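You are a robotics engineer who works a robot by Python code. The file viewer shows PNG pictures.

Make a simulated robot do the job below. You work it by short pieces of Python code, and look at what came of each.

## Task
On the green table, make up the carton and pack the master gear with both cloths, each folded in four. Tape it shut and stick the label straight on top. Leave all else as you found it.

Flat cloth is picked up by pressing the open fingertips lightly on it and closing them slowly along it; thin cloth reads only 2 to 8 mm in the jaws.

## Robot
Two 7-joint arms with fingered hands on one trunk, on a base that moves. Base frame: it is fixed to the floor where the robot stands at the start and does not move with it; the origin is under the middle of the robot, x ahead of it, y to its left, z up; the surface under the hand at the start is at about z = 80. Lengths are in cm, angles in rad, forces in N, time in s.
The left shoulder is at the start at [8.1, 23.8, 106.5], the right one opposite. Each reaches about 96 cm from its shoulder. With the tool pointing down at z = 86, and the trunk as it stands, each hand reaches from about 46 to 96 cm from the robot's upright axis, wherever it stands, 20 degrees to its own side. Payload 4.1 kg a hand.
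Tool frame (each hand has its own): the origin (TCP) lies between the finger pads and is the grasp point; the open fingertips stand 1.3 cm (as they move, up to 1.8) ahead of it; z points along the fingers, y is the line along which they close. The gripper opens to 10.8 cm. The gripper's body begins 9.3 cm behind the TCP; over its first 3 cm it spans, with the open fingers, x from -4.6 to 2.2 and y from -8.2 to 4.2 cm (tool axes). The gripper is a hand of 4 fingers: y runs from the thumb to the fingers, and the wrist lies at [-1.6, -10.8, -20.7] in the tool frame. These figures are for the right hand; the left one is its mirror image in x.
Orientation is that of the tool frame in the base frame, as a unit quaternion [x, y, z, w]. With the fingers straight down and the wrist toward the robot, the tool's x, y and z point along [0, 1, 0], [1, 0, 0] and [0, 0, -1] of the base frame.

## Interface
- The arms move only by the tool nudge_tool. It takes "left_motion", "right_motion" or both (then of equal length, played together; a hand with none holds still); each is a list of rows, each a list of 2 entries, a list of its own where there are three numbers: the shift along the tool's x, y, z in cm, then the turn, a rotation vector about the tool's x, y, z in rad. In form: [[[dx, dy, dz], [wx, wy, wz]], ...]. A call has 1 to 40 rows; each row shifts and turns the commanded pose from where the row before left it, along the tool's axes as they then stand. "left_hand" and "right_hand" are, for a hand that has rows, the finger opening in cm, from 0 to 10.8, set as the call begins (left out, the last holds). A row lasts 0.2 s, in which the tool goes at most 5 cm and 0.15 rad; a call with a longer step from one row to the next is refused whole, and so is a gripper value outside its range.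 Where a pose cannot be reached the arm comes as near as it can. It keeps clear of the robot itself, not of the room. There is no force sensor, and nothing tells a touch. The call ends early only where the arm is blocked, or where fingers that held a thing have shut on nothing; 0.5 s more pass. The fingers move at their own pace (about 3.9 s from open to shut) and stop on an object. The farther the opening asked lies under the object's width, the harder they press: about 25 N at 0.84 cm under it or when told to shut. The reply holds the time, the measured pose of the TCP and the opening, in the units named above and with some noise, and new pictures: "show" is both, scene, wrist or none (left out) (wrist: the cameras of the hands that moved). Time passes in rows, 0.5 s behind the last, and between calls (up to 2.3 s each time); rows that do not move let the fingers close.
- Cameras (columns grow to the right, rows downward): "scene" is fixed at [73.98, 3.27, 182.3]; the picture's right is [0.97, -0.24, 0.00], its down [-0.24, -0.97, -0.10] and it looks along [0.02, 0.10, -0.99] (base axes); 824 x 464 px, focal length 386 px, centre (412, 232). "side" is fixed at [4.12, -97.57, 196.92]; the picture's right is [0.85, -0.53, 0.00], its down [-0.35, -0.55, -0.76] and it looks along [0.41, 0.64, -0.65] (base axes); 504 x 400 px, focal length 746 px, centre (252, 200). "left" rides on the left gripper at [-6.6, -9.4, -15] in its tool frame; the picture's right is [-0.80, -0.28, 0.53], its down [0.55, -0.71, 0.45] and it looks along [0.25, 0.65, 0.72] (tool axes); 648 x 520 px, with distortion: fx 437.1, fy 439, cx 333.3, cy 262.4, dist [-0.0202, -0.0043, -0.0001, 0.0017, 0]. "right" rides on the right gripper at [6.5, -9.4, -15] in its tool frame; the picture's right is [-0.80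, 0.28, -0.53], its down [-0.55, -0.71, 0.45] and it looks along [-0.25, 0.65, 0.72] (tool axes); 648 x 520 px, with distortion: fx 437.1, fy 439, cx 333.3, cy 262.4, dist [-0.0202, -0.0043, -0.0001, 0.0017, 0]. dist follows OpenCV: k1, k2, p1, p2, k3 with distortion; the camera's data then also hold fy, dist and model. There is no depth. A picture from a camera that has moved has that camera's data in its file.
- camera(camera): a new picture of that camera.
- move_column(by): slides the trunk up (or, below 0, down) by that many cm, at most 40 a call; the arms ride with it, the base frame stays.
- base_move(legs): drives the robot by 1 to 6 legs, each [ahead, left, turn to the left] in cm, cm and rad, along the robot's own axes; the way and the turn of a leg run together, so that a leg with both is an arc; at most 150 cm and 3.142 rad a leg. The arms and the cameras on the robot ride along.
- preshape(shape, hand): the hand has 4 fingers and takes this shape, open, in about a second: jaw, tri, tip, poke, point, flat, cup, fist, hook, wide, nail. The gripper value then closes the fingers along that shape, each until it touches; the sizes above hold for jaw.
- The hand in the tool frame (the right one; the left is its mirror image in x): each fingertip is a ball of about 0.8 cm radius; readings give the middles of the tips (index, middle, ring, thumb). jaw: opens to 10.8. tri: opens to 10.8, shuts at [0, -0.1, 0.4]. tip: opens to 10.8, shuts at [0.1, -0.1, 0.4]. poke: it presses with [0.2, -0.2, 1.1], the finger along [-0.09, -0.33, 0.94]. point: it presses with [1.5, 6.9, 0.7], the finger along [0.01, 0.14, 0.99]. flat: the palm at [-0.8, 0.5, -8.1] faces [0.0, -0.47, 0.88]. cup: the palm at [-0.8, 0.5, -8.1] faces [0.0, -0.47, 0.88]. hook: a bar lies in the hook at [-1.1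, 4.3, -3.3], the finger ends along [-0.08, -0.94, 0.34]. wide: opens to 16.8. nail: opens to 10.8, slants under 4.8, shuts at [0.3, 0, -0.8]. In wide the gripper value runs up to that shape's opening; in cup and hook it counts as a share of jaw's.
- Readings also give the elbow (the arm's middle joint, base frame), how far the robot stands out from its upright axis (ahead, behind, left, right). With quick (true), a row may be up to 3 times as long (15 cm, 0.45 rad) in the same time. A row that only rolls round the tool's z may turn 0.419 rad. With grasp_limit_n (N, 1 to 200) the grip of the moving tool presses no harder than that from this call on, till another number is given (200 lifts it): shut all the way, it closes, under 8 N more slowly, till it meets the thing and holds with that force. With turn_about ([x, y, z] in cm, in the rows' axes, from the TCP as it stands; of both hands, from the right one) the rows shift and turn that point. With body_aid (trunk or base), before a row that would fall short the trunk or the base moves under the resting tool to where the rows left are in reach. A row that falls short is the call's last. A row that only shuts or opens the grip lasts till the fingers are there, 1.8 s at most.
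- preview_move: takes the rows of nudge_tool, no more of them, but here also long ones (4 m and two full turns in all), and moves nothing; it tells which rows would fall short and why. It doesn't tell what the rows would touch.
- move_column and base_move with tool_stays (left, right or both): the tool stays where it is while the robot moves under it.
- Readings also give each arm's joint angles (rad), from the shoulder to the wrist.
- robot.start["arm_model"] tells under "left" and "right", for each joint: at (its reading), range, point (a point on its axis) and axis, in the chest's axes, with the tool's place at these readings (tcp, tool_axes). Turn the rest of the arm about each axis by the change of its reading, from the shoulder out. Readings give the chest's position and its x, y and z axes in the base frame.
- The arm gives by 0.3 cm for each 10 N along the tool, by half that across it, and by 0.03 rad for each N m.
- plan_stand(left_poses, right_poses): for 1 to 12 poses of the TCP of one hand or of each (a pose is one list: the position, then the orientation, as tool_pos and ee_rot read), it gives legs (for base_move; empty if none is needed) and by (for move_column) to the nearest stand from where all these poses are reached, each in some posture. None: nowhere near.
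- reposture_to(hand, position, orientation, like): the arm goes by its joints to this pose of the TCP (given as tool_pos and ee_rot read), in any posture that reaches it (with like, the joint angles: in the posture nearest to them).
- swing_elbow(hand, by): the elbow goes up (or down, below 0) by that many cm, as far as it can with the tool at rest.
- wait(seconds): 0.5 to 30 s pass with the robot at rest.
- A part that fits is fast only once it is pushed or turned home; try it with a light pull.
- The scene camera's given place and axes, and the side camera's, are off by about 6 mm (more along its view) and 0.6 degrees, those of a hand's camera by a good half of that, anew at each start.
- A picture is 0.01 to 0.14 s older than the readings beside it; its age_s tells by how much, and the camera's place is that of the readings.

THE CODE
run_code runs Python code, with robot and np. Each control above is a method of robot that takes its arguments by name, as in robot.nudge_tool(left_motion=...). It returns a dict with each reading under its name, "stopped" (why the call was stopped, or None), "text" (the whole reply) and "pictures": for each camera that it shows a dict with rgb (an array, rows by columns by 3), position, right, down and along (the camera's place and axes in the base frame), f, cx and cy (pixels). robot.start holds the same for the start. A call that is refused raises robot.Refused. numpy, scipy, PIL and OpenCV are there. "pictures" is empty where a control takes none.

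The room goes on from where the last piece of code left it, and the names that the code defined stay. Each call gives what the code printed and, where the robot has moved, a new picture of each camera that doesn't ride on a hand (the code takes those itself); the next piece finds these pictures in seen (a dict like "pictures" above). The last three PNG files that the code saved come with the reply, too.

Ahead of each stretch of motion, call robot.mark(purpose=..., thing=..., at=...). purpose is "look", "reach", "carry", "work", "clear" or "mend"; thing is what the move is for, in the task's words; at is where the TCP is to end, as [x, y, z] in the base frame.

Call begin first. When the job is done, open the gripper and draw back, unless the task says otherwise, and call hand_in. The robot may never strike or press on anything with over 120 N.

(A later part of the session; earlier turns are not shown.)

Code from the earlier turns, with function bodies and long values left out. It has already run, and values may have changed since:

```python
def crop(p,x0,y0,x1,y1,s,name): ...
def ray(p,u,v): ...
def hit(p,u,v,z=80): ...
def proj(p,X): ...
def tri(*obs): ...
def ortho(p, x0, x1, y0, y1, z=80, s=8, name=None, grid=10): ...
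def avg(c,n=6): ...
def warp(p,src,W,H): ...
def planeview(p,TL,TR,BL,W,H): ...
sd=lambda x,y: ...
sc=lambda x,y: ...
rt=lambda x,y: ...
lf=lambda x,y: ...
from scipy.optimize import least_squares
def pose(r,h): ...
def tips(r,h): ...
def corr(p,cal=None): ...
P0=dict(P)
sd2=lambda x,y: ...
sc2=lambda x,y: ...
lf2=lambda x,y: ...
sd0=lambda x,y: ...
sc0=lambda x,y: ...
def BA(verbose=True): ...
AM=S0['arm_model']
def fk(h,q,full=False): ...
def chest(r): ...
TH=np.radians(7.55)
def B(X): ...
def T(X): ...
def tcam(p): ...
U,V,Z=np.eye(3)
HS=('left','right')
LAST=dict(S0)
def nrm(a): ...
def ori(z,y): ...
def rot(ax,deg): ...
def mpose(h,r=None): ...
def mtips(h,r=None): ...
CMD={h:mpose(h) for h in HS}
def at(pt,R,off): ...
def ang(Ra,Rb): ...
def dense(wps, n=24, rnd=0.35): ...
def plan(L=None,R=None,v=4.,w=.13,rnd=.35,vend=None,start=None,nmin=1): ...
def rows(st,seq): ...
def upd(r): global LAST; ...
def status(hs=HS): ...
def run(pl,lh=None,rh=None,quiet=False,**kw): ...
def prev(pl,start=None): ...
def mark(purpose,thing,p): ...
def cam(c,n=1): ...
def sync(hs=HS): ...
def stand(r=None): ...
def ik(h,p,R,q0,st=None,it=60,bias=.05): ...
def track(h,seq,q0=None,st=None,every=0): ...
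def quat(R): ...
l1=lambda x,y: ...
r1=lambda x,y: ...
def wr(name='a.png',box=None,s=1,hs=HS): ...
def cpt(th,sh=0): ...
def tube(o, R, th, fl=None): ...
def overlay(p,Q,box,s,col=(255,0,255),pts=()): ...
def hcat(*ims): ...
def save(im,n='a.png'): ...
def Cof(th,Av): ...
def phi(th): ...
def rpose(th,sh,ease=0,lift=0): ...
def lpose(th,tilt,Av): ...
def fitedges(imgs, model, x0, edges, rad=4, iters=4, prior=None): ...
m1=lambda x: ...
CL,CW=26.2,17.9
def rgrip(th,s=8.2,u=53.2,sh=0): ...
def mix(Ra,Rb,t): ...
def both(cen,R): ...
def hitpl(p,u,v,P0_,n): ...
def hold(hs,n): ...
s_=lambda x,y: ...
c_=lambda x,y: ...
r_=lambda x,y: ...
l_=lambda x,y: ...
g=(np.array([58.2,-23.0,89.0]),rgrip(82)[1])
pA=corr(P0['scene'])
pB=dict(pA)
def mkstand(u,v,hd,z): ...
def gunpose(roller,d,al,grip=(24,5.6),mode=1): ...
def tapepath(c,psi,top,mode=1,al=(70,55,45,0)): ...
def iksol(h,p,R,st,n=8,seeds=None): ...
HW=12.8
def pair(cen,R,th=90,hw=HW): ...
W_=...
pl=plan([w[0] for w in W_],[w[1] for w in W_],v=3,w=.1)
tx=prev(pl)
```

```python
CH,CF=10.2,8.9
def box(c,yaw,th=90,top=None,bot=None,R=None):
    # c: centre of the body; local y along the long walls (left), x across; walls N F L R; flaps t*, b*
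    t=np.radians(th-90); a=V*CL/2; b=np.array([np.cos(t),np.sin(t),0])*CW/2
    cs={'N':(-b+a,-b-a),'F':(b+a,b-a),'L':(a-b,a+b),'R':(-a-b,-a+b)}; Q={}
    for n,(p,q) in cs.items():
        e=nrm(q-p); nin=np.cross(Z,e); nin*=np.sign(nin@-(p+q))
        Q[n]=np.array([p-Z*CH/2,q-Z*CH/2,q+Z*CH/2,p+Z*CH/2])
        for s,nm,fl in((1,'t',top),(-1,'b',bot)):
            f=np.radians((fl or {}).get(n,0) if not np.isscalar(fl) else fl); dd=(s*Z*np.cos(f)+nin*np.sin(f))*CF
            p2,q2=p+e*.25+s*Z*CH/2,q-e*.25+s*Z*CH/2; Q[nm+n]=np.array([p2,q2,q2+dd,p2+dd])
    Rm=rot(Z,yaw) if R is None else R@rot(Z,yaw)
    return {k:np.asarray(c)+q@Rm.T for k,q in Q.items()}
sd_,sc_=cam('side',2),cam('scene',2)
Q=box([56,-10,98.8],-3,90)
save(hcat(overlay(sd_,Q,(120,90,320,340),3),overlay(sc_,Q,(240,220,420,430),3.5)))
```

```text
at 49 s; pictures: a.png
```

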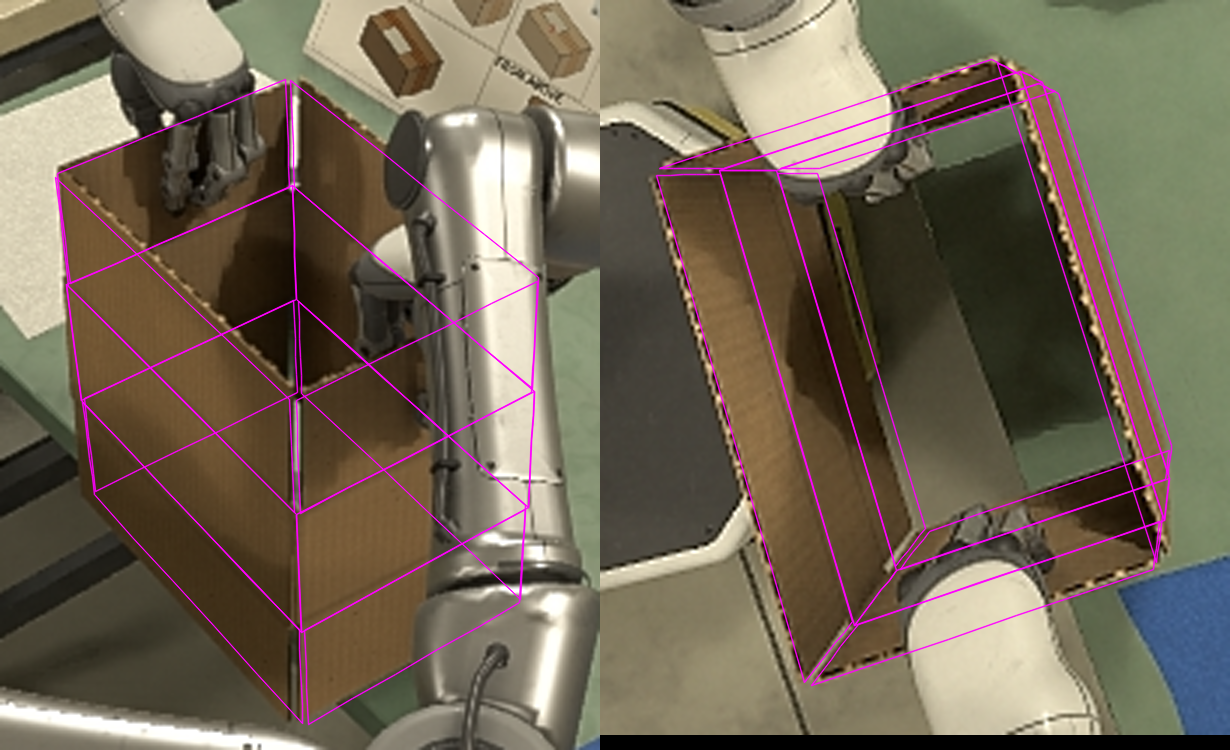

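```python
def basepose(r=None):
    x,y,h=(r or LAST)['robot x, y, heading']; p=T([x,y,0]); return p[0],p[1],h-TH
def leg_to(u,v,hd=0.):
    u0,v0,h0=basepose(); dh=np.radians(hd)-h0; d=rot(Z,-np.degrees(h0+dh/2))@np.array([u-u0,v-v0,0])
    k=1 if abs(dh)<1e-3 else (dh/2)/np.sin(dh/2)
    return [round(float(d[0]*k),2),round(float(d[1]*k),2),round(float(dh),4)]
def drive(u,v,hd=0.,**kw):
    old=stand(); rel={h:(old[1].T@(CMD[h][0]-old[0]),old[1].T@CMD[h][1]) for h in HS}
    r=robot.base_move(legs=[leg_to(u,v,hd)],**kw); upd(r); new=stand()
    print('base',np.round(basepose(),3),r['stopped'],'t',r['time_s'])
    for h in HS:
        if kw.get('tool_stays') in(h,'both'): continue
        CMD[h]=(new[0]+new[1]@rel[h][0],new[1]@rel[h][1])
    status()
print(leg_to(24,-14))
mark('carry','carton',[80.5,-29,107.5])
drive(24,-14)
```

```text
[25.06, -12.47, 0.1348]
base [ 2.3879e+01 -1.4291e+01  1.0000e-03] None t 51.3
left pos [ 79.59  -3.9  107.58] err [-0.04  0.02  0.06] [ 0.004 -0.002 -0.003] open 0.0 q [ 1.71  1.2  -1.45  2.11  1.99 -0.81 -0.21] elb [ 59.  35. 133.]
    tips [[-0.93, 0.32, 0.53], [1.04, 0.49, 0.44], [2.85, 0.63, -0.04], [-0.08, -1.12, 0.36]]
right pos [ 81.75 -29.43 107.49] err [ 0.03  0.01 -0.03] [0.    0.004 0.001] open 0.29 q [ 1.16  1.   -0.66  1.87  1.99 -1.48 -0.61] elb [ 62. -63. 117.]
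    tips [[0.88, 0.44, 0.34], [-1.04, 0.42, 0.19], [-2.68, 0.22, 0.01], [0.08, -1.1, 0.15]]
at 51 s; pictures: scene, side
```

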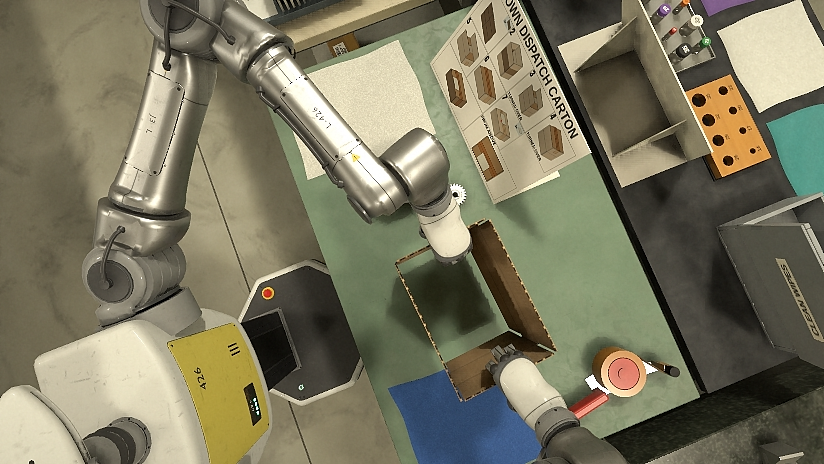

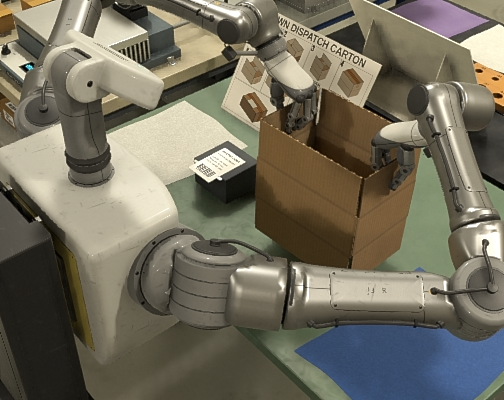

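```python
UP=lambda yaw: rot(Z,yaw)@rot(V,90)
W_=[pair([80.3,-16.5,106],UP(0),138)]
pl=plan([w[0] for w in W_],[w[1] for w in W_],v=3,w=.12)
print({h:track(h,pl[h]) for h in HS})
mark('work','carton',W_[-1][1][0]); run(pl)
sc_=cam('scene',2); sd_=cam('side',2)
Q=box([80.3,-16.5,97.3],0,130)
save(hcat(overlay(sd_,Q,(230,70,450,300),3),overlay(sc_,Q,(370,190,570,430),3)))
```

```text
{'left': (array([ 1.59869782,  1.21463862, -1.44937423,  2.30895984,  1.23711169,
       -0.89500467,  0.88177197]), np.float64(0.0), np.float64(0.2), (4, 7)), 'right': (array([ 1.33914121,  0.92449394, -0.88951727,  1.67857662,  2.23748714,
       -1.70393871, -1.24068316]), np.float64(0.0), np.float64(0.3), (6, 7))}
t 53.4 rows 8
left pos [ 80.33  -3.64 106.01] err [0.03 0.06 0.01] [ 0.003 -0.003 -0.005] open 0.0 q [ 1.74  1.23 -1.62  2.32  1.22 -0.8   0.93] elb [ 58.  35. 133.]
    tips [[-0.76, 0.19, 0.39], [0.93, 0.46, 0.4], [2.75, 0.79, -0.04], [-0.1, -1.1, 0.33]]
right pos [ 80.33 -29.3  105.9 ] err [ 0.03  0.   -0.1 ] [-0.005  0.009  0.004] open 0.31 q [ 1.25  0.87 -0.74  1.69  2.18 -1.8  -1.17] elb [ 65. -58. 117.]
    tips [[0.76, 0.51, 0.45], [-1.04, 0.33, 0.2], [-2.77, 0.07, 0.01], [0.08, -1.1, 0.15]]
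at 53 s; pictures: scene, side, a.png
```

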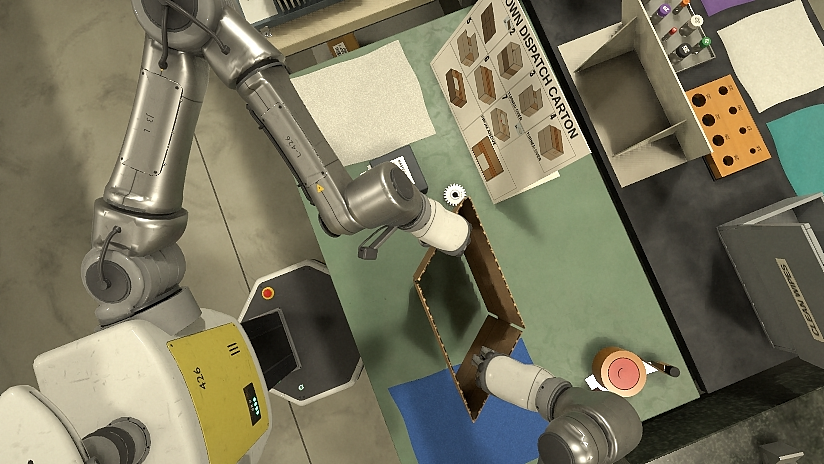

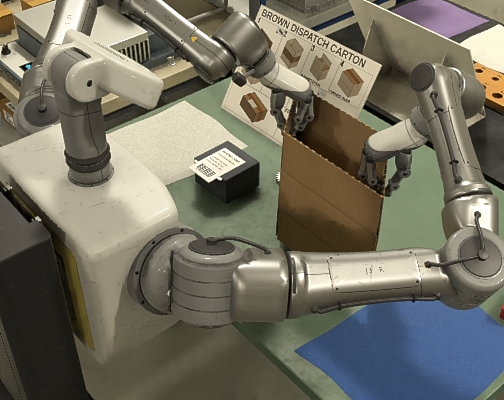

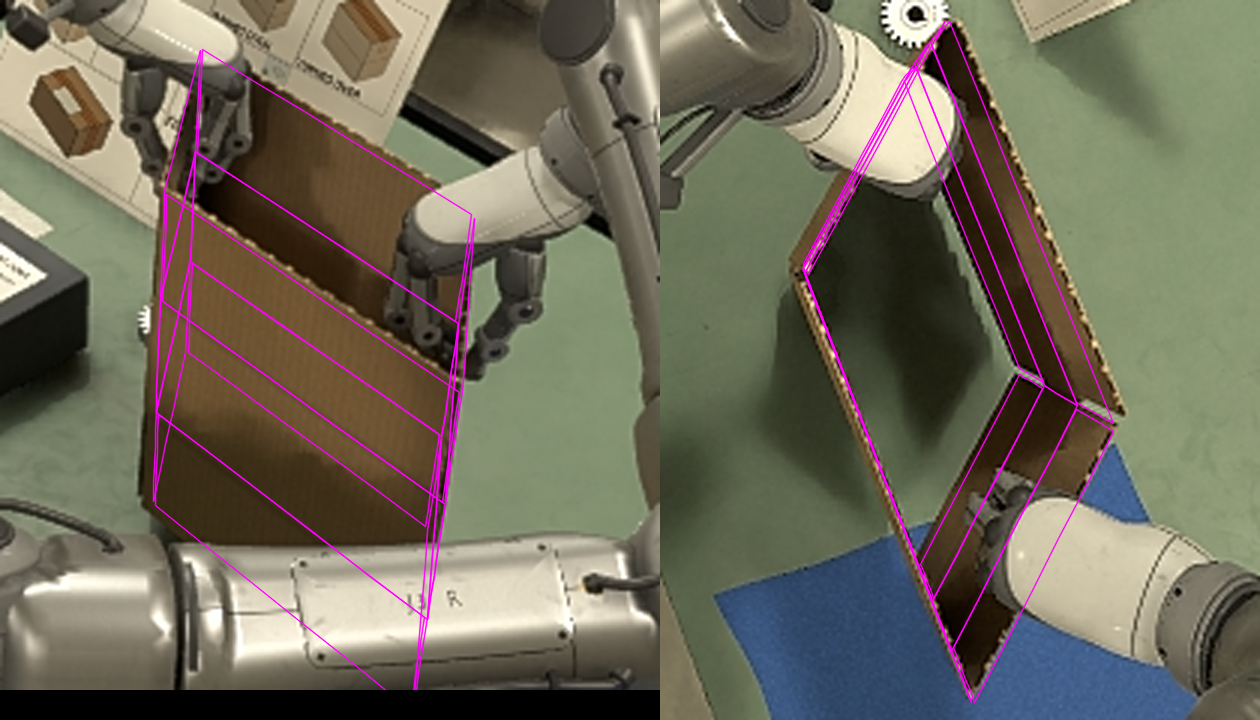

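```python
W_=[pair([80.2,-16.5,105],UP(22),105),pair([80,-16.5,103.3],UP(33),92)]
pl=plan([w[0] for w in W_],[w[1] for w in W_],v=3,w=.12)
print({h:track(h,pl[h]) for h in HS})
mark('carry','carton',W_[-1][1][0]); run(pl)
sc_=cam('scene',2); sd_=cam('side',2)
Q=box([80,-16.5,94.6],33,90)
save(hcat(overlay(sd_,Q,(230,70,450,300),3),overlay(sc_,Q,(370,210,590,430),3)))
I2=wr('b.png')
```

```text
{'left': (array([ 1.58886956,  1.23746161, -1.51334014,  2.48063011,  1.16409165,
       -0.8026315 ,  0.82808259]), np.float64(0.0), np.float64(0.03), (4, 4)), 'right': (array([ 1.35068454,  0.82161625, -0.93564494,  1.46518395,  2.1228442 ,
       -1.61516702, -1.19045776]), np.float64(0.0), np.float64(0.27), (6, 0))}
t 55.7 rows 5
left pos [ 72.97  -5.71 103.42] err [-0.06  0.06  0.12] [ 0.002 -0.001 -0.002] open 0.0 q [ 1.69  1.24 -1.63  2.49  1.14 -0.75  0.87] elb [ 58.  36. 132.]
    tips [[-0.86, 0.33, 0.43], [1.01, 0.5, 0.32], [2.85, 0.63, -0.03], [-0.15, -1.15, 0.28]]
right pos [ 86.97 -27.27 103.2 ] err [-0.   -0.04 -0.1 ] [-0.001  0.004  0.003] open 0.28 q [ 1.26  0.78 -0.78  1.49  2.03 -1.71 -1.13] elb [ 67. -55. 116.]
    tips [[0.83, 0.34, 0.4], [-1.0, 0.36, 0.27], [-2.7, 0.18, -0.04], [0.08, -1.1, 0.15]]
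at 56 s; pictures: scene, side, a.png, b.png
```

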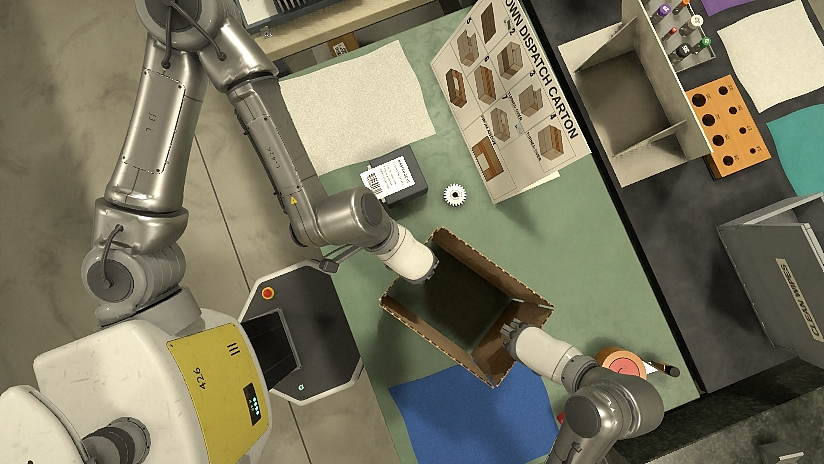

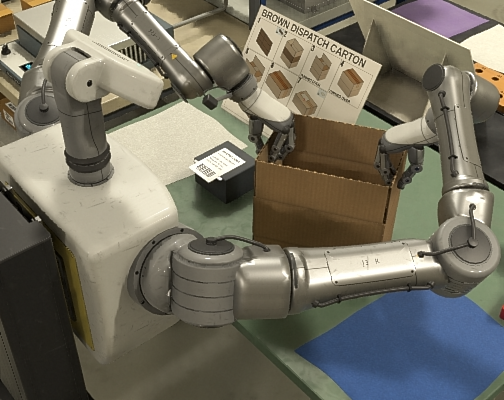

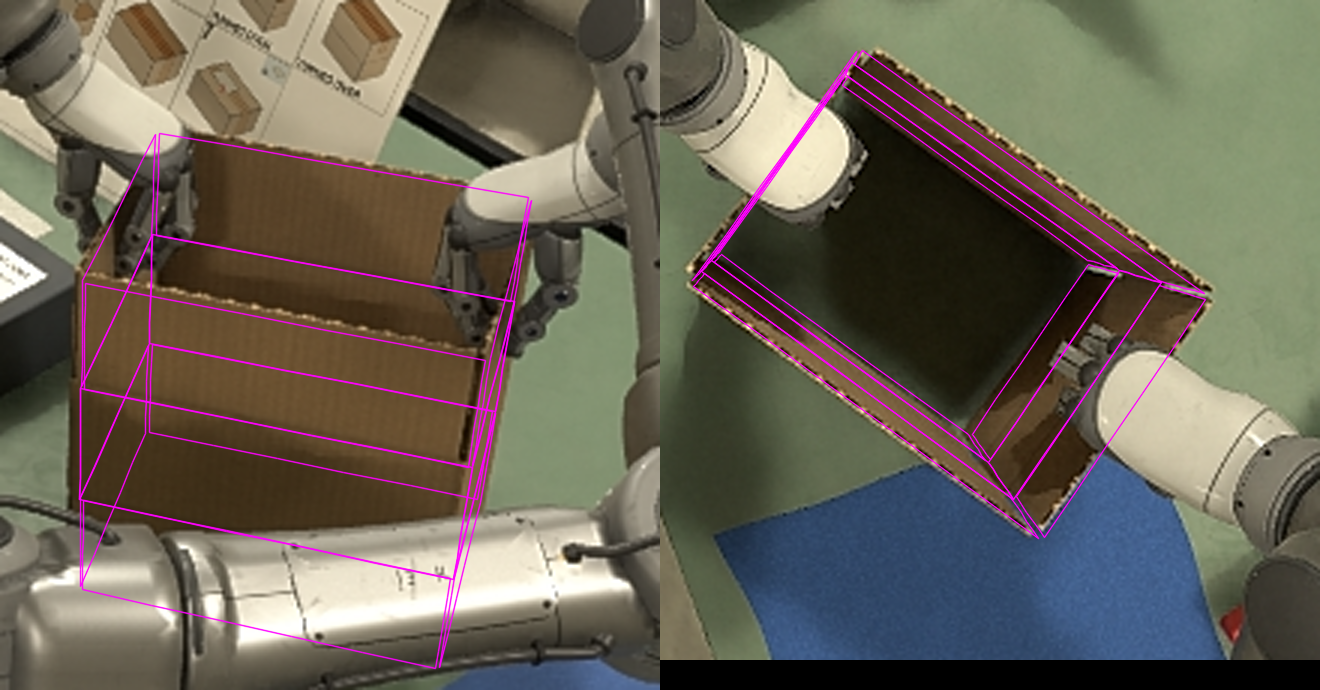

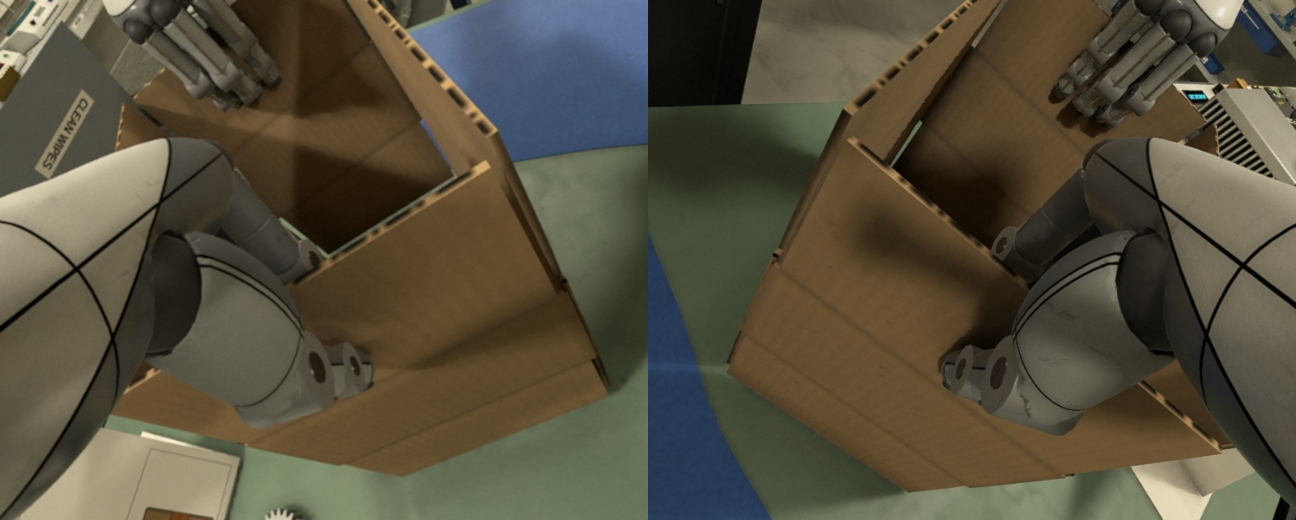

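```python
s_=lambda x,y:(sd_,230+x/3-.5,70+y/3-.5); c_=lambda x,y:(sc_,370+(x-660)/3-.5,210+y/3-.5); r_=lambda x,y:(I2['right'],x-648,y); l_=lambda x,y:(I2['left'],x,y)
print('top L flap near',tri(l_(487,163),s_(82,268),c_(690,268)))
print('top R flap near',tri(r_(852,141),s_(488,345),c_(1036,533)))
print('top N flap left',tri(l_(494,130),s_(77,275),c_(689,279)))
print('top N flap right',tri(r_(848,109),s_(477,349),c_(1029,532)))
print('bottom L near',tri(l_(607,394),s_(74,566)) if 0 else '')
for h,uvs in(('left',[(487,163),(569,291),(598,360),(607,394),(403,475),(345,463),(243,443),(113,413)]),('right',[(204,141),(124,263),(94,333),(80,371),(261,492),(316,489),(418,477),(573,453)])):
    p,R=mpose(h)
    print(h,[hitpl(I2[h],u,v,p+R[:,1]*-.5,rot(Z,-4)@R[:,1]).round(1).tolist() for u,v in uvs])
```

```text
top L flap near (array([ 65.79,  -9.58, 108.96]), [0.19, 0.26, 0.1])
top R flap near (array([ 79.83, -31.76, 109.04]), [0.23, 0.32, 0.39])
top N flap left (array([ 65.35, -10.16, 109.21]), [0.14, 0.16, 0.13])
top N flap right (array([ 79.13, -31.55, 109.2 ]), [0.09, 0.14, 0.16])
bottom L near 
left [[65.6, -9.5, 108.9], [64.9, -9.9, 99.3], [64.7, -10.0, 88.7], [64.9, -9.9, 80.1], [79.7, -1.0, 80.5], [79.9, -1.0, 89.8], [80.2, -0.8, 99.9], [80.1, -0.8, 107.8]]
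right [[80.1, -32.0, 109.1], [79.5, -32.4, 100.4], [79.5, -32.4, 91.2], [79.5, -32.3, 83.1], [94.4, -23.3, 80.4], [94.9, -23.0, 88.5], [95.2, -22.9, 99.0], [95.1, -23.0, 108.1]]
at 56 s; pictures: none, as the robot has not moved
```

```python
W_=[pair([80,-16.5,102.6],UP(32),97)]
mark('carry','carton',W_[-1][1][0]); run(plan([W_[0][0]],[W_[0][1]],v=1),quiet=True)
W_=pair([80,-16.5,111],UP(32),90,13.2)
pl=plan([W_[0]],[W_[1]],v=3)
for h in HS: pl[h]=[CMD[h]]*4+pl[h]
mark('clear','carton',W_[1][0]); run(pl,lh=2.6,rh=2.6)
sc_=cam('scene',2); sd_=cam('side',2)
Q=box([80,-16.5,94.0],33,90)
save(hcat(overlay(sd_,Q,(230,70,450,300),3),overlay(sc_,Q,(370,210,590,430),3)))
```

```text
t 60.3 rows 9
left pos [ 72.97  -5.23 111.07] err [-0.04  0.07  0.07] [ 0.006 -0.001 -0.002] open 2.62 q [ 1.9   1.31 -1.57  2.44  1.56 -0.75  0.62] elb [ 55.  36. 137.]
    tips [[-0.78, 2.02, 0.53], [1.02, 2.11, 0.46], [2.77, 2.04, 0.01], [0.12, -2.23, 0.29]]
right pos [ 87.   -27.74 110.95] err [ 0.   -0.05 -0.05] [-0.002  0.002  0.006] open 2.52 q [ 1.38  0.81 -0.75  1.45  2.11 -1.76 -1.04] elb [ 67. -55. 121.]
    tips [[0.81, 1.92, 0.49], [-1.01, 2.08, 0.35], [-2.72, 2.07, -0.07], [-0.13, -2.01, 0.32]]
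at 60 s; pictures: scene, side, a.png
```

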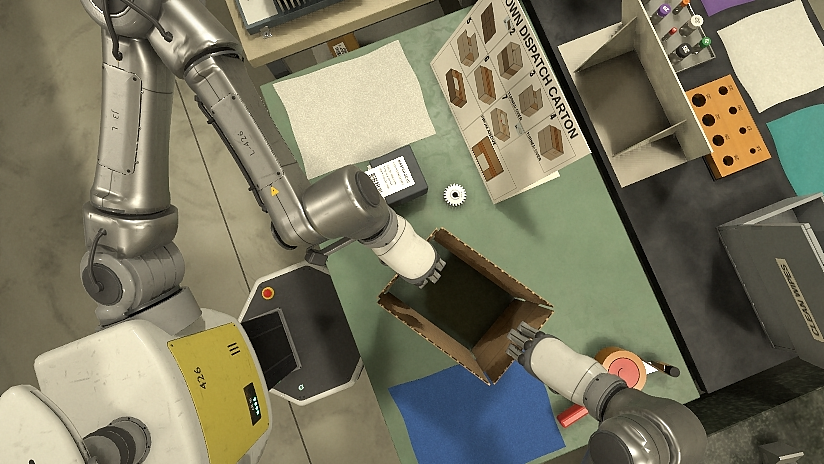

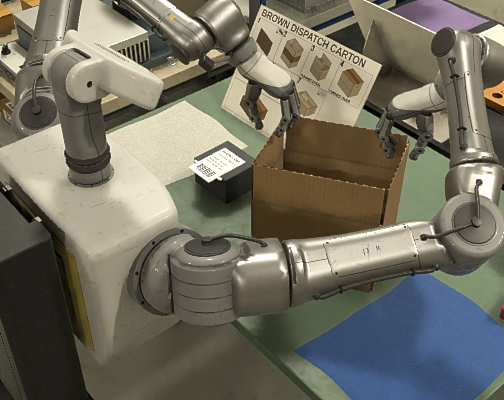

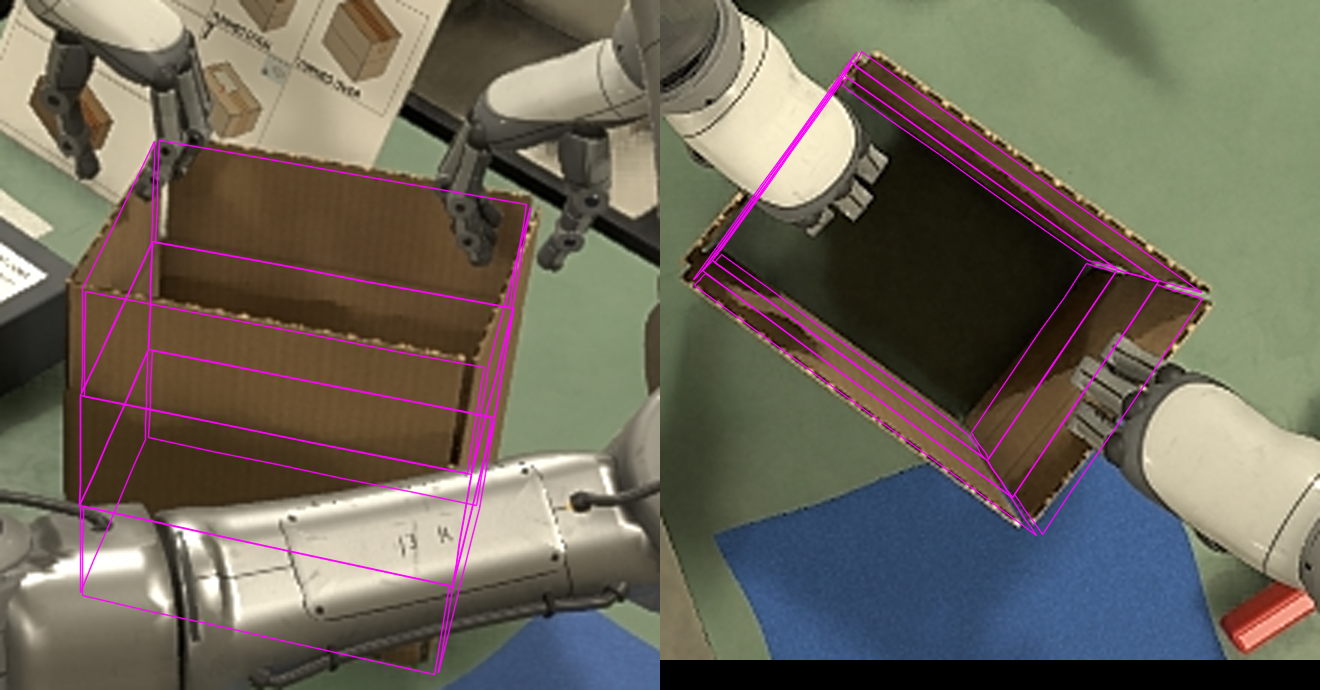

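```python
BC_=np.array([79.9,-16.3,0]); YAW=33.; RIM=99.4
def side_pose(side,s,z,tilt=0,lat=0,c=None,yaw=None):
    # side 'L'/'R' : TCP s cm inward of that end wall; tool y points inward
    c=BC_ if c is None else c; yaw=YAW if yaw is None else yaw
    out=rot(Z,yaw)@{'L':V,'R':-V,'N':-U,'F':U}[side]; half=CL/2 if side in'LR' else CW/2
    R=ori(-Z,-out); R=rot(R[:,0],tilt)@R
    p=np.array([c[0],c[1],z])+out*(half-s)+R[:,0]*lat
    return p,R
def arc(f,r,off): t=np.radians(f); return r*np.sin(t)-off*np.cos(t), RIM+r*np.cos(t)+off*np.sin(t)
def minorpath(side,fmax=120):
    lat=-.8 if side=='L' else .8; w=[side_pose(side,-4.2,110.8,0,lat),side_pose(side,-4.2,107,0,lat)]
    for f in(10,35,60,85):
        s,z=arc(f,6.8,1.0); w.append(side_pose(side,s-1.4,z+.4,0,lat))
    for f in np.linspace(100,fmax,2):
        s,z=arc(f,4.8,1.0); w.append(side_pose(side,s+1.5,z+.3,0,lat))
    return w
pl=plan(minorpath('L'),minorpath('R'),v=2.5)
print({h:track(h,pl[h]) for h in HS}); tx=prev(pl); print(tx[:250])
if 'short' not in tx:
    mark('work','carton',pl['right'][-1][0]); run(pl,lh=1.2,rh=1.2); I2=wr()
```

```text
{'left': (array([ 1.20598179,  0.95593549, -1.16763982,  2.3512073 ,  1.05738941,
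       -1.08004718,  0.72164302]), np.float64(0.108), np.float64(0.02), (4, 1)), 'right': (array([ 1.28397904,  0.81136661, -0.99566413,  1.66292863,  2.05584938,
       -1.4292457 , -1.05811494]), np.float64(0.0), np.float64(0.24), (6, 1))}
left hand would fall short: row 3 (row 3: joint 4, 6 at its end (1 is at the shoulder); short by 0.6 cm and 0.0 rad; another posture of the arm reaches the last pose; with body_aid the robot looks for a place from which the rows are in reach)
left fi
at 60 s; pictures: scene, side
```

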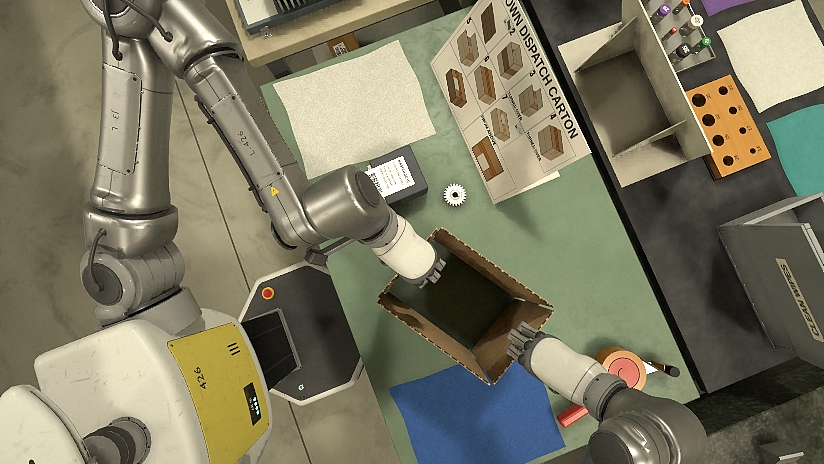

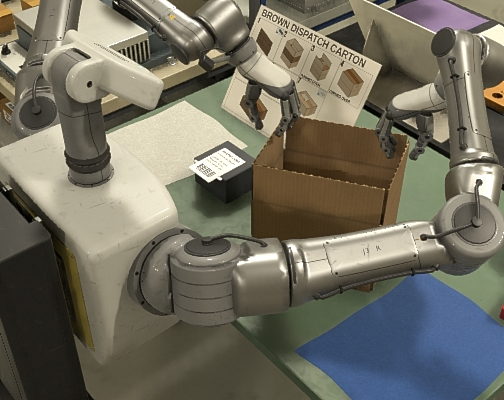

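```python
def lean(wps,deg): return [(p,R@rot(V,deg)) for p,R in wps]   # about tool y
wl=lean(minorpath('L'),-11)
print(wl[0][1][:,2])
pl=plan(wl,minorpath('R'),v=2.5)
tr={h:track(h,pl[h]) for h in HS}; print(tr)
if tr['left'][1]<.01:
    mark('work','carton',pl['right'][-1][0]); run(pl,lh=1.2,rh=1.2); I2=wr()
```

```text
[-0.16002589 -0.10392203 -0.98162718]
{'left': (array([ 1.4488146 ,  1.0601244 , -1.45913346,  2.28003175,  1.28572593,
       -0.71199988,  0.71610355]), np.float64(0.0), np.float64(0.05), (4, 2)), 'right': (array([ 1.28397904,  0.81136661, -0.99566413,  1.66292863,  2.05584938,
       -1.4292457 , -1.05811494]), np.float64(0.0), np.float64(0.24), (6, 1))}
t 63.1 rows 11
left pos [ 75.41 -10.88  98.32] err [-0.03  0.03  0.15] [ 0.004  0.001 -0.002] open 1.26 q [ 1.62  1.07 -1.67  2.29  1.25 -0.57  0.79] elb [ 63.  32. 129.]
    tips [[-0.92, 1.32, 0.42], [0.96, 1.4, 0.37], [2.85, 1.49, 0.02], [-0.02, -1.35, 0.32]]
right pos [ 82.81 -22.44  98.27] err [-0.2   0.11  0.1 ] [-0.002  0.002 -0.001] open 1.14 q [ 1.18  0.76 -0.83  1.69  1.96 -1.54 -0.99] elb [ 67. -55. 113.]
    tips [[0.83, 1.42, 0.44], [-1.01, 1.42, 0.33], [-2.81, 1.48, 0.04], [0.09, -1.25, 0.32]]
at 63 s; pictures: scene, side, a.png
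```

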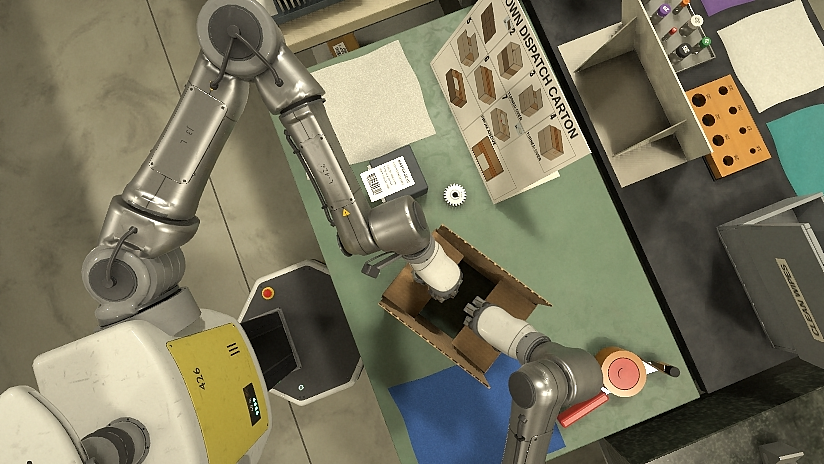

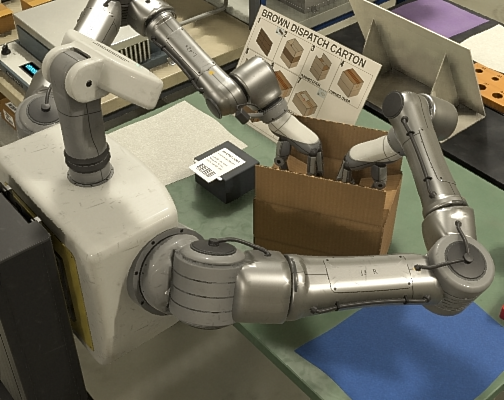

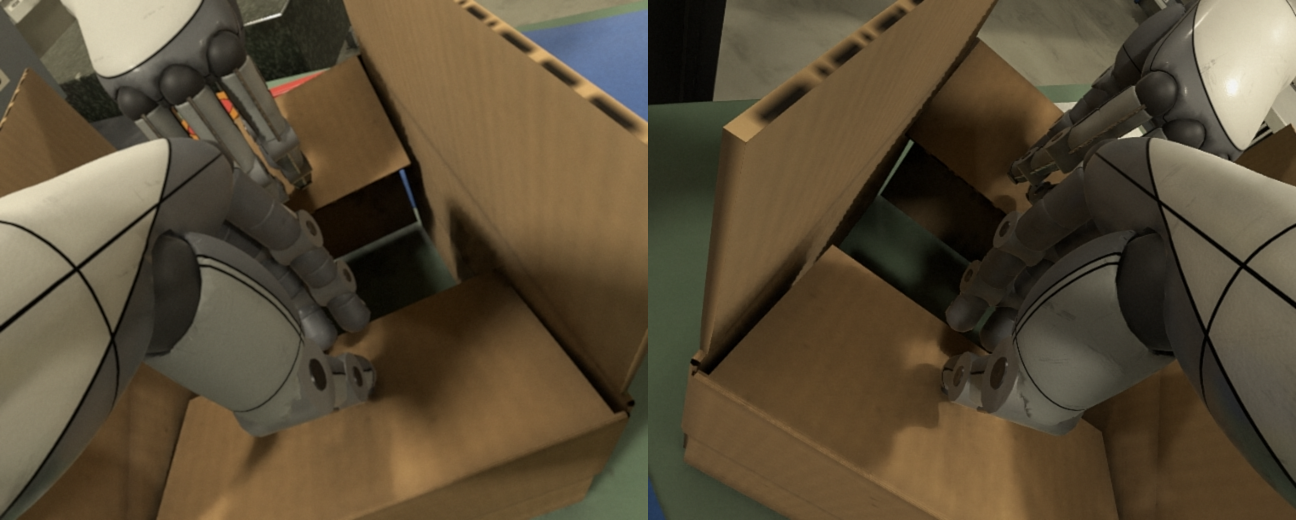

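```python
wl=lean([side_pose('L',6.5,105,0,-.8),side_pose('L',6,111.5,0,-.8)],-11); wr_=[side_pose('R',6.5,105,0,.8),side_pose('R',6,111.5,0,.8)]
mark('clear','carton',wr_[-1][0]); run(plan(wl,wr_,v=3.5)); I2=wr()
```

```text
t 64.9 rows 6
left pos [ 75.29 -10.76 111.58] err [-0.07  0.03  0.08] [ 0.003 -0.001 -0.002] open 1.24 q [ 1.87  1.16 -1.52  2.26  1.78 -0.7   0.57] elb [ 59.  32. 137.]
    tips [[-0.92, 1.32, 0.42], [0.96, 1.4, 0.37], [2.85, 1.49, 0.02], [0.06, -1.46, 0.25]]
right pos [ 83.01 -22.68 111.45] err [-0.09  0.01 -0.05] [-0.003  0.003 -0.004] open 1.15 q [ 1.38  0.79 -0.74  1.62  2.12 -1.68 -0.89] elb [ 68. -54. 120.]
    tips [[0.92, 1.3, 0.41], [-1.01, 1.42, 0.33], [-2.81, 1.48, 0.04], [0.06, -1.51, 0.3]]
at 65 s; pictures: scene, side, a.png
```

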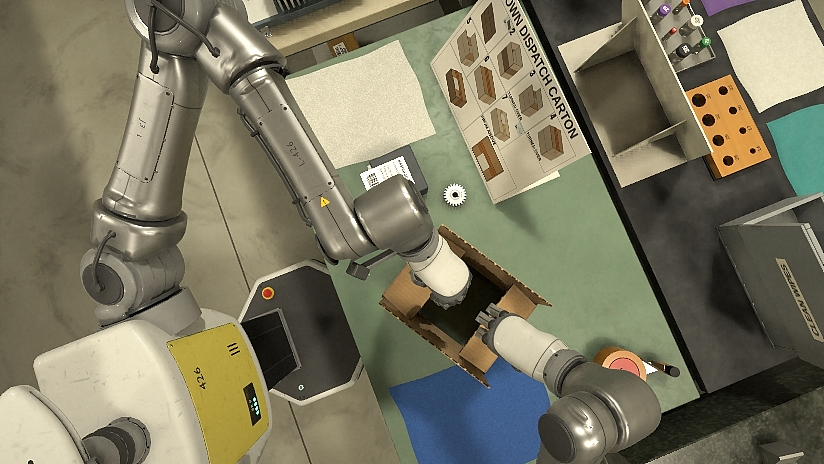

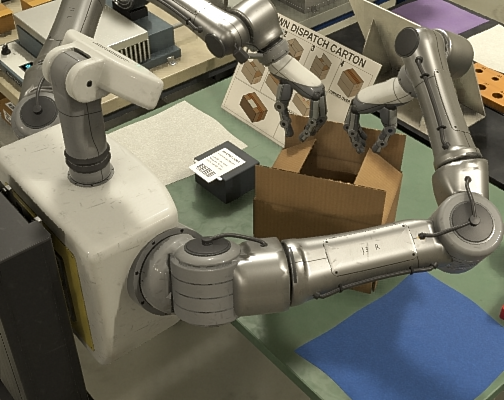

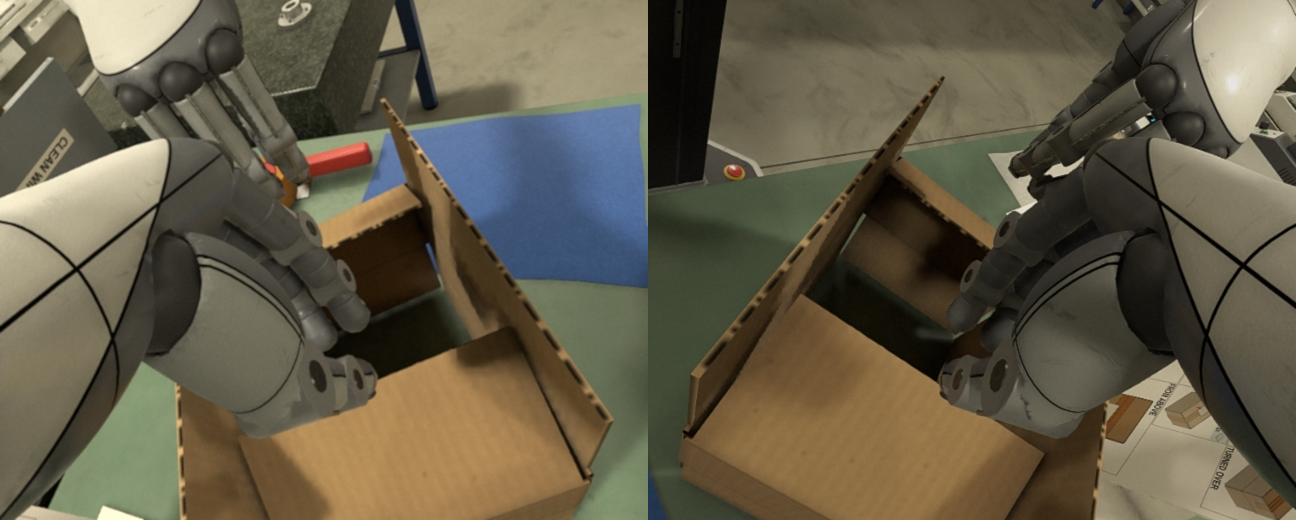

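```python
def allcams(n=2): return {c:cam(c,n) for c in('scene','side','left','right')}
I=allcams()
def fitpts(I,model,x0,obs,prior=10):
    x0=np.array(x0,float)
    def res(y):
        Q=model(y); return np.r_[np.concatenate([(proj(I[k],Q[q][i])-[u,v])/(2.5 if k in HS else 1) for k,q,i,u,v in obs]),(y-x0)/prior]
    o=least_squares(res,x0,loss='soft_l1'); return o.x,np.abs(o.fun).max().round(1)
m2=lambda x:box([x[0],x[1],x[2]],x[3],x[4],top=dict(L=x[5],R=x[6],N=x[7],F=x[8]))
# quad corners: 0 root first,1 root second,2 tip second,3 tip first ; N,F: first=left ; L,R: first=near
obs=[('left','tN',3,612,420),('left','tN',2,383,98),('left','tL',3,514,327),('left','tL',0,588,478),('left','tR',3,420,203),('left','tL',2,240,434),
('right','tN',2,43,376),('right','tN',3,294,76),('right','tR',3,152,295),('right','tR',2,397,453),('right','tR',0,41,438),
('scene','tN',3,379,304),('scene','tN',2,490,387),('scene','tF',3,441,226),('scene','tF',2,551,305),('side','tN',3,255,165),('side','tN',2,386,191),('side','tF',2,406,135)]
x,e=fitpts(I,m2,[80,-16,94.2,33,90,55,55,0,0],obs,30); print(x.round(2),e); XB=x
Q=m2(x)
save(hcat(overlay(I['side'],Q,(230,70,450,300),3),overlay(I['scene'],Q,(370,210,590,430),3)))
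```

```text
[ 79.95 -16.28  94.08  32.23  87.6   55.55  57.47  -2.47  -3.59] 3.5
at 65 s; pictures: a.png
```

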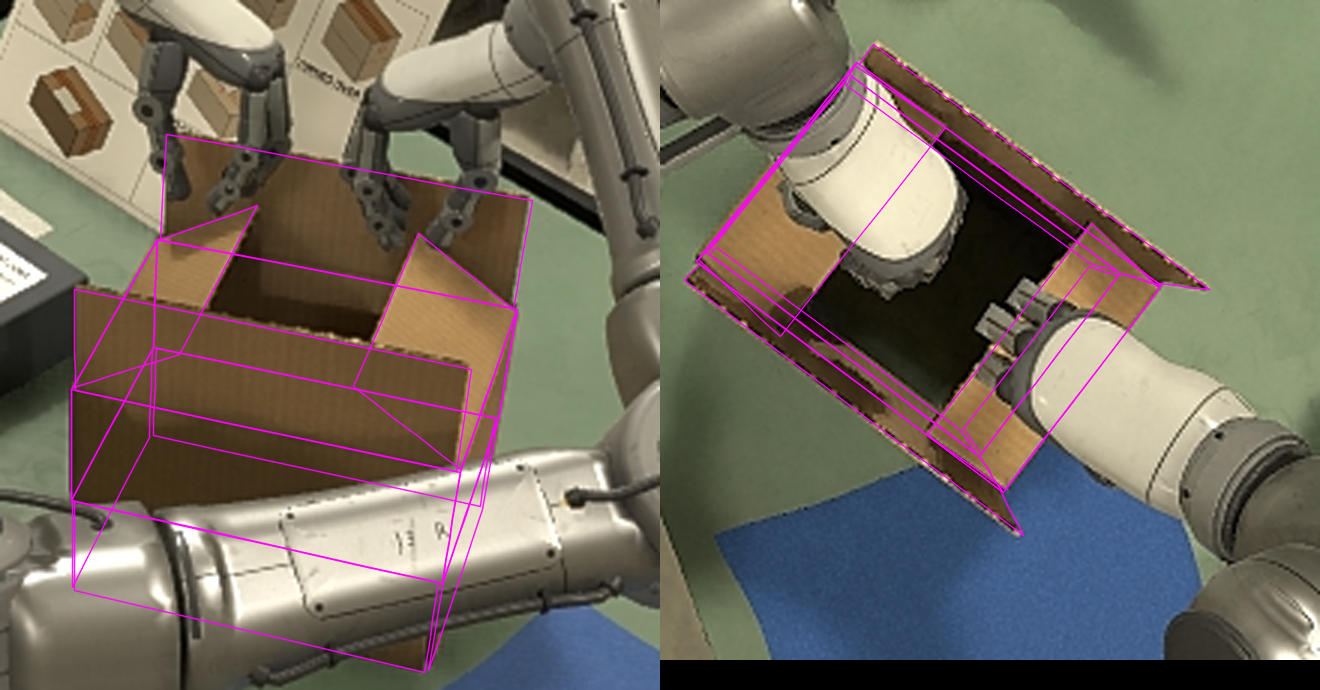

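```python
BC_=np.array([79.95,-16.28,0]); YAW=32.; RIM=99.2
def bx(a,b,z): return np.array([BC_[0],BC_[1],z])+rot(Z,YAW)@np.array([a,b,0])   # a: toward F, b: toward L
RLs=side_pose('L',0,0)[1]
wl=[(bx(2.6,.3,111.5),RLs)]
pn=side_pose('N',-4.2,107,0,-3.5)
wr_=[(bx(-7,-8,112.5),mix(CMD['right'][1],pn[1],.5)),side_pose('N',-4.6,111,0,-3.5),pn]
wl=[(CMD['left'][0]*(1-t)+wl[0][0]*t,mix(CMD['left'][1],RLs,t)) for t in(.2,.7,1)]
pl=plan(wl,wr_); print({h:track(h,pl[h]) for h in HS})
mark('reach','carton flaps',pn[0]); run(pl)
upd(robot.preshape(shape='wide',hand='left')); status(['left']); print(mtips('left').round(1))
```

```text
{'left': (array([ 1.69490398,  0.95227892, -1.3165629 ,  2.07430385,  1.52070725,
       -0.9396449 ,  0.5710649 ]), np.float64(0.0), np.float64(0.27), (4, 0)), 'right': (array([ 1.37211621,  1.28237633, -1.11570993,  2.49327   ,  1.14457733,
       -1.24260348,  1.22412655]), np.float64(0.263), np.float64(0.02), (4, 11))}
t 68.3 rows 15
left pos [ 79.54 -13.15 111.51] err [-2.45  1.5   0.01] [-0.036  0.064  0.006] open 1.24 q [ 1.9   1.04 -1.57  2.15  1.66 -0.72  0.58] elb [ 61.  28. 137.]
    tips [[-0.92, 1.32, 0.42], [0.96, 1.4, 0.37], [2.85, 1.49, 0.02], [0.06, -1.46, 0.25]]
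right pos [ 72.25 -26.56 111.22] err [ 1.59 -0.35  4.22] [-0.001  0.003  0.178] open 1.16 q [ 1.01  0.91 -0.4   2.52  1.36 -1.72  0.84] elb [ 61. -62. 111.]
    tips [[0.92, 1.3, 0.41], [-1.01, 1.42, 0.33], [-2.81, 1.48, 0.04], [0.06, -1.51, 0.3]]
left pos [ 79.5  -13.15 111.54] err [-2.49  1.5   0.04] [-0.038  0.063  0.006] open 16.31 q [ 1.9   1.04 -1.57  2.15  1.66 -0.72  0.58] elb [ 61.  28. 137.]
    tips [[-0.85, 9.11, -1.79], [0.98, 8.85, -1.67], [2.78, 8.8, -1.97], [0.96, -8.86, -1.46]]
[[ 83.8 -21.2 113.4]
 [ 85.2 -20.  113.1]
 [ 86.7 -19.  113.3]
 [ 75.7  -5.1 112.9]]
at 69 s; pictures: scene, side
```

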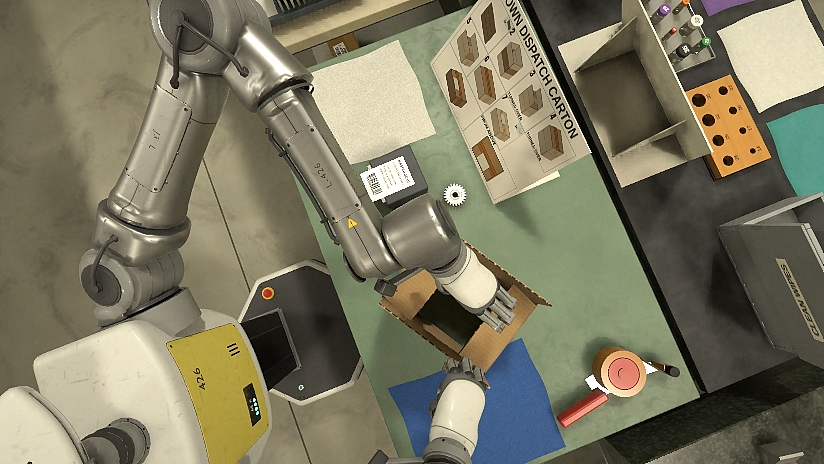

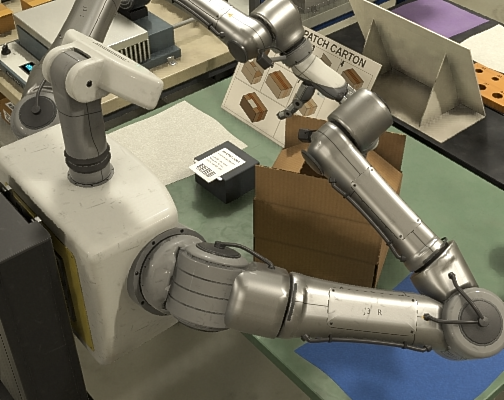

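```python
print(robot.preview_move(left_motion=[[[0,0,0],[0,0,0]]],right_motion=[[[0,0,0],[0,0,0]]])['text'])
print(tips(LAST,'left').round(1),tips(LAST,'right').round(1))
_run=run
def check(pl,verbose=False):
    tr={h:track(h,pl[h]) for h in pl}; ok=all(t[1]<.012 for t in tr.values())
    if verbose or not ok: print({h:(t[0].round(2).tolist(),float(t[1]),float(t[2]),t[3]) for h,t in tr.items()})
    return ok
def run(pl,lh=None,rh=None,quiet=False,force=False,tol=1.5,**kw):
    if not force and not check(pl): raise RuntimeError('out of reach; not moved')
    r=_run(pl,lh,rh,quiet,**kw)
    for h in pl:
        if np.linalg.norm(mpose(h)[0]-CMD[h][0])>tol or ang(mpose(h)[1],CMD[h][1])>.08:
            print(r['text'][:300],'...',r['text'][-500:]); status(list(pl)); sync(list(pl)); raise RuntimeError('fell short')
    return r
sync()
RN=rot(Z,50)@side_pose('N',0,0)[1]; RING=np.array([-2.8,1.48,.04])
def majarc(side,f,r,b,off=1.0,rim=None):
    t=np.radians(f); s=r*np.sin(t)-off*np.cos(t); z=(rim or RIM)+r*np.cos(t)+off*np.sin(t)
    return bx((s-CW/2) if side=='N' else (CW/2-s),b,z)
wN=[at(bx(-12.3,-5,110.8),RN,RING),at(bx(-12.3,-5,106.5),RN,RING)]+[at(majarc('N',f,6,-5,1.0+.45*f/90),RN,RING) for f in(5,30,55,75,88)]
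print(check(plan(None,wN),True))
```

```text
every row is in reach
left fingertips at the last pose, as now bent (base frame): [[85.7, -10.1, 113.4], [86.9, -8.8, 113.2], [88.3, -7.5, 113.3], [75.6, 4.9, 113.0]]
right fingertips at the last pose, as now bent (base frame): [[75.1, -15.3, 110.9], [76.7, -16.4, 110.9], [78.1, -17.5, 111.2], [74.0, -18.0, 111.0]]
[[ 85.8 -10.  113.4]
 [ 87.1  -8.7 113.1]
 [ 88.4  -7.5 113.3]
 [ 75.7   4.9 112.9]] [[ 75.2 -15.2 110.8]
 [ 76.8 -16.4 110.9]
 [ 78.2 -17.5 111.2]
 [ 74.1 -17.9 111. ]]
{'right': ([1.17, 1.06, -0.96, 2.2, 1.63, -1.07, -0.08], 0.035, 0.02, (4, 0))}
False
at 69 s; pictures: scene, side
```

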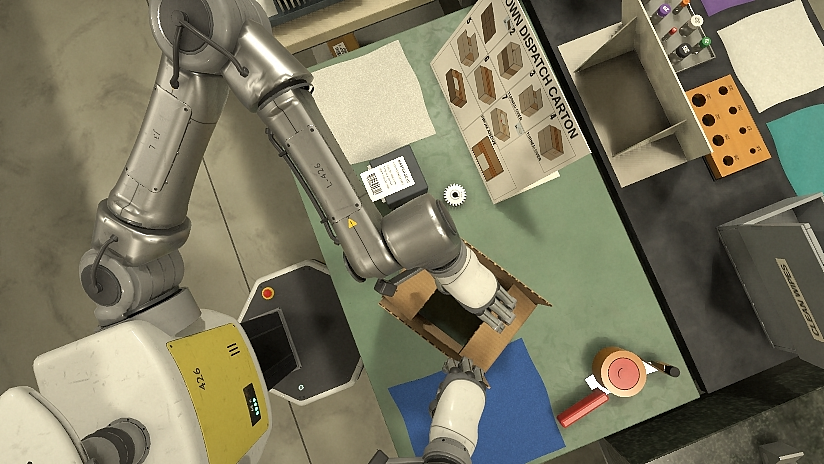

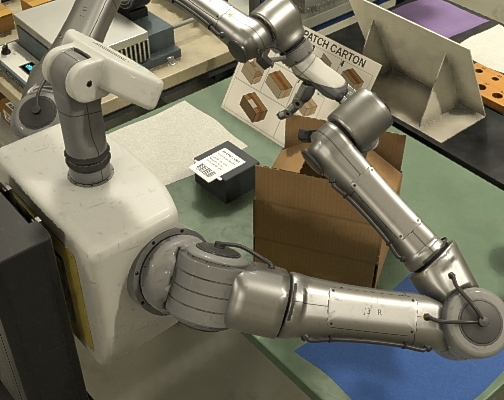

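```python
RN=rot(Z,60)@side_pose('N',0,0)[1]
w0=(CMD['right'][0]+[.5,-1.5,0],mix(CMD['right'][1],RN,.55))
wr_=[w0,at(bx(-12.3,-5,110.8),RN,RING),at(bx(-12.3,-5,106.5),RN,RING)]
wl=[(bx(3,0,108),RLs),(bx(3,0,102),RLs),(bx(3,0,98.2),RLs)]
pl=plan(wl,wr_,v=2.5); check(pl,True)
mark('work','carton flaps',wl[-1][0]); run(pl,force=True)
I2=wr()
```

```text
{'left': ([1.51, 0.89, -1.49, 2.09, 1.17, -0.79, 0.69], 0.0, 0.38, (4, 0)), 'right': ([0.99, 1.15, -0.54, 2.36, 1.9, -1.3, -0.21], 0.001, 0.02, (4, 0))}
t 72.4 rows 10
left pos [ 82.51 -14.78  98.35] err [ 0.02 -0.09  0.15] [ 0.003 -0.003 -0.007] open 16.8 q [ 1.68  0.9  -1.69  2.1   1.15 -0.64  0.78] elb [ 66.  26. 129.]
    tips [[-0.86, 9.13, -2.03], [1.05, 9.18, -2.06], [2.82, 9.19, -2.21], [1.09, -9.07, -1.64]]
right pos [ 69.32 -28.63 106.57] err [-0.1  -0.01  0.03] [-0.004 -0.002  0.004] open 1.16 q [ 0.83  0.89 -0.25  2.37  1.82 -1.63 -0.12] elb [ 59. -63. 106.]
    tips [[0.92, 1.3, 0.41], [-1.01, 1.42, 0.33], [-2.81, 1.48, 0.04], [0.06, -1.51, 0.3]]
at 73 s; pictures: scene, side, a.png
```

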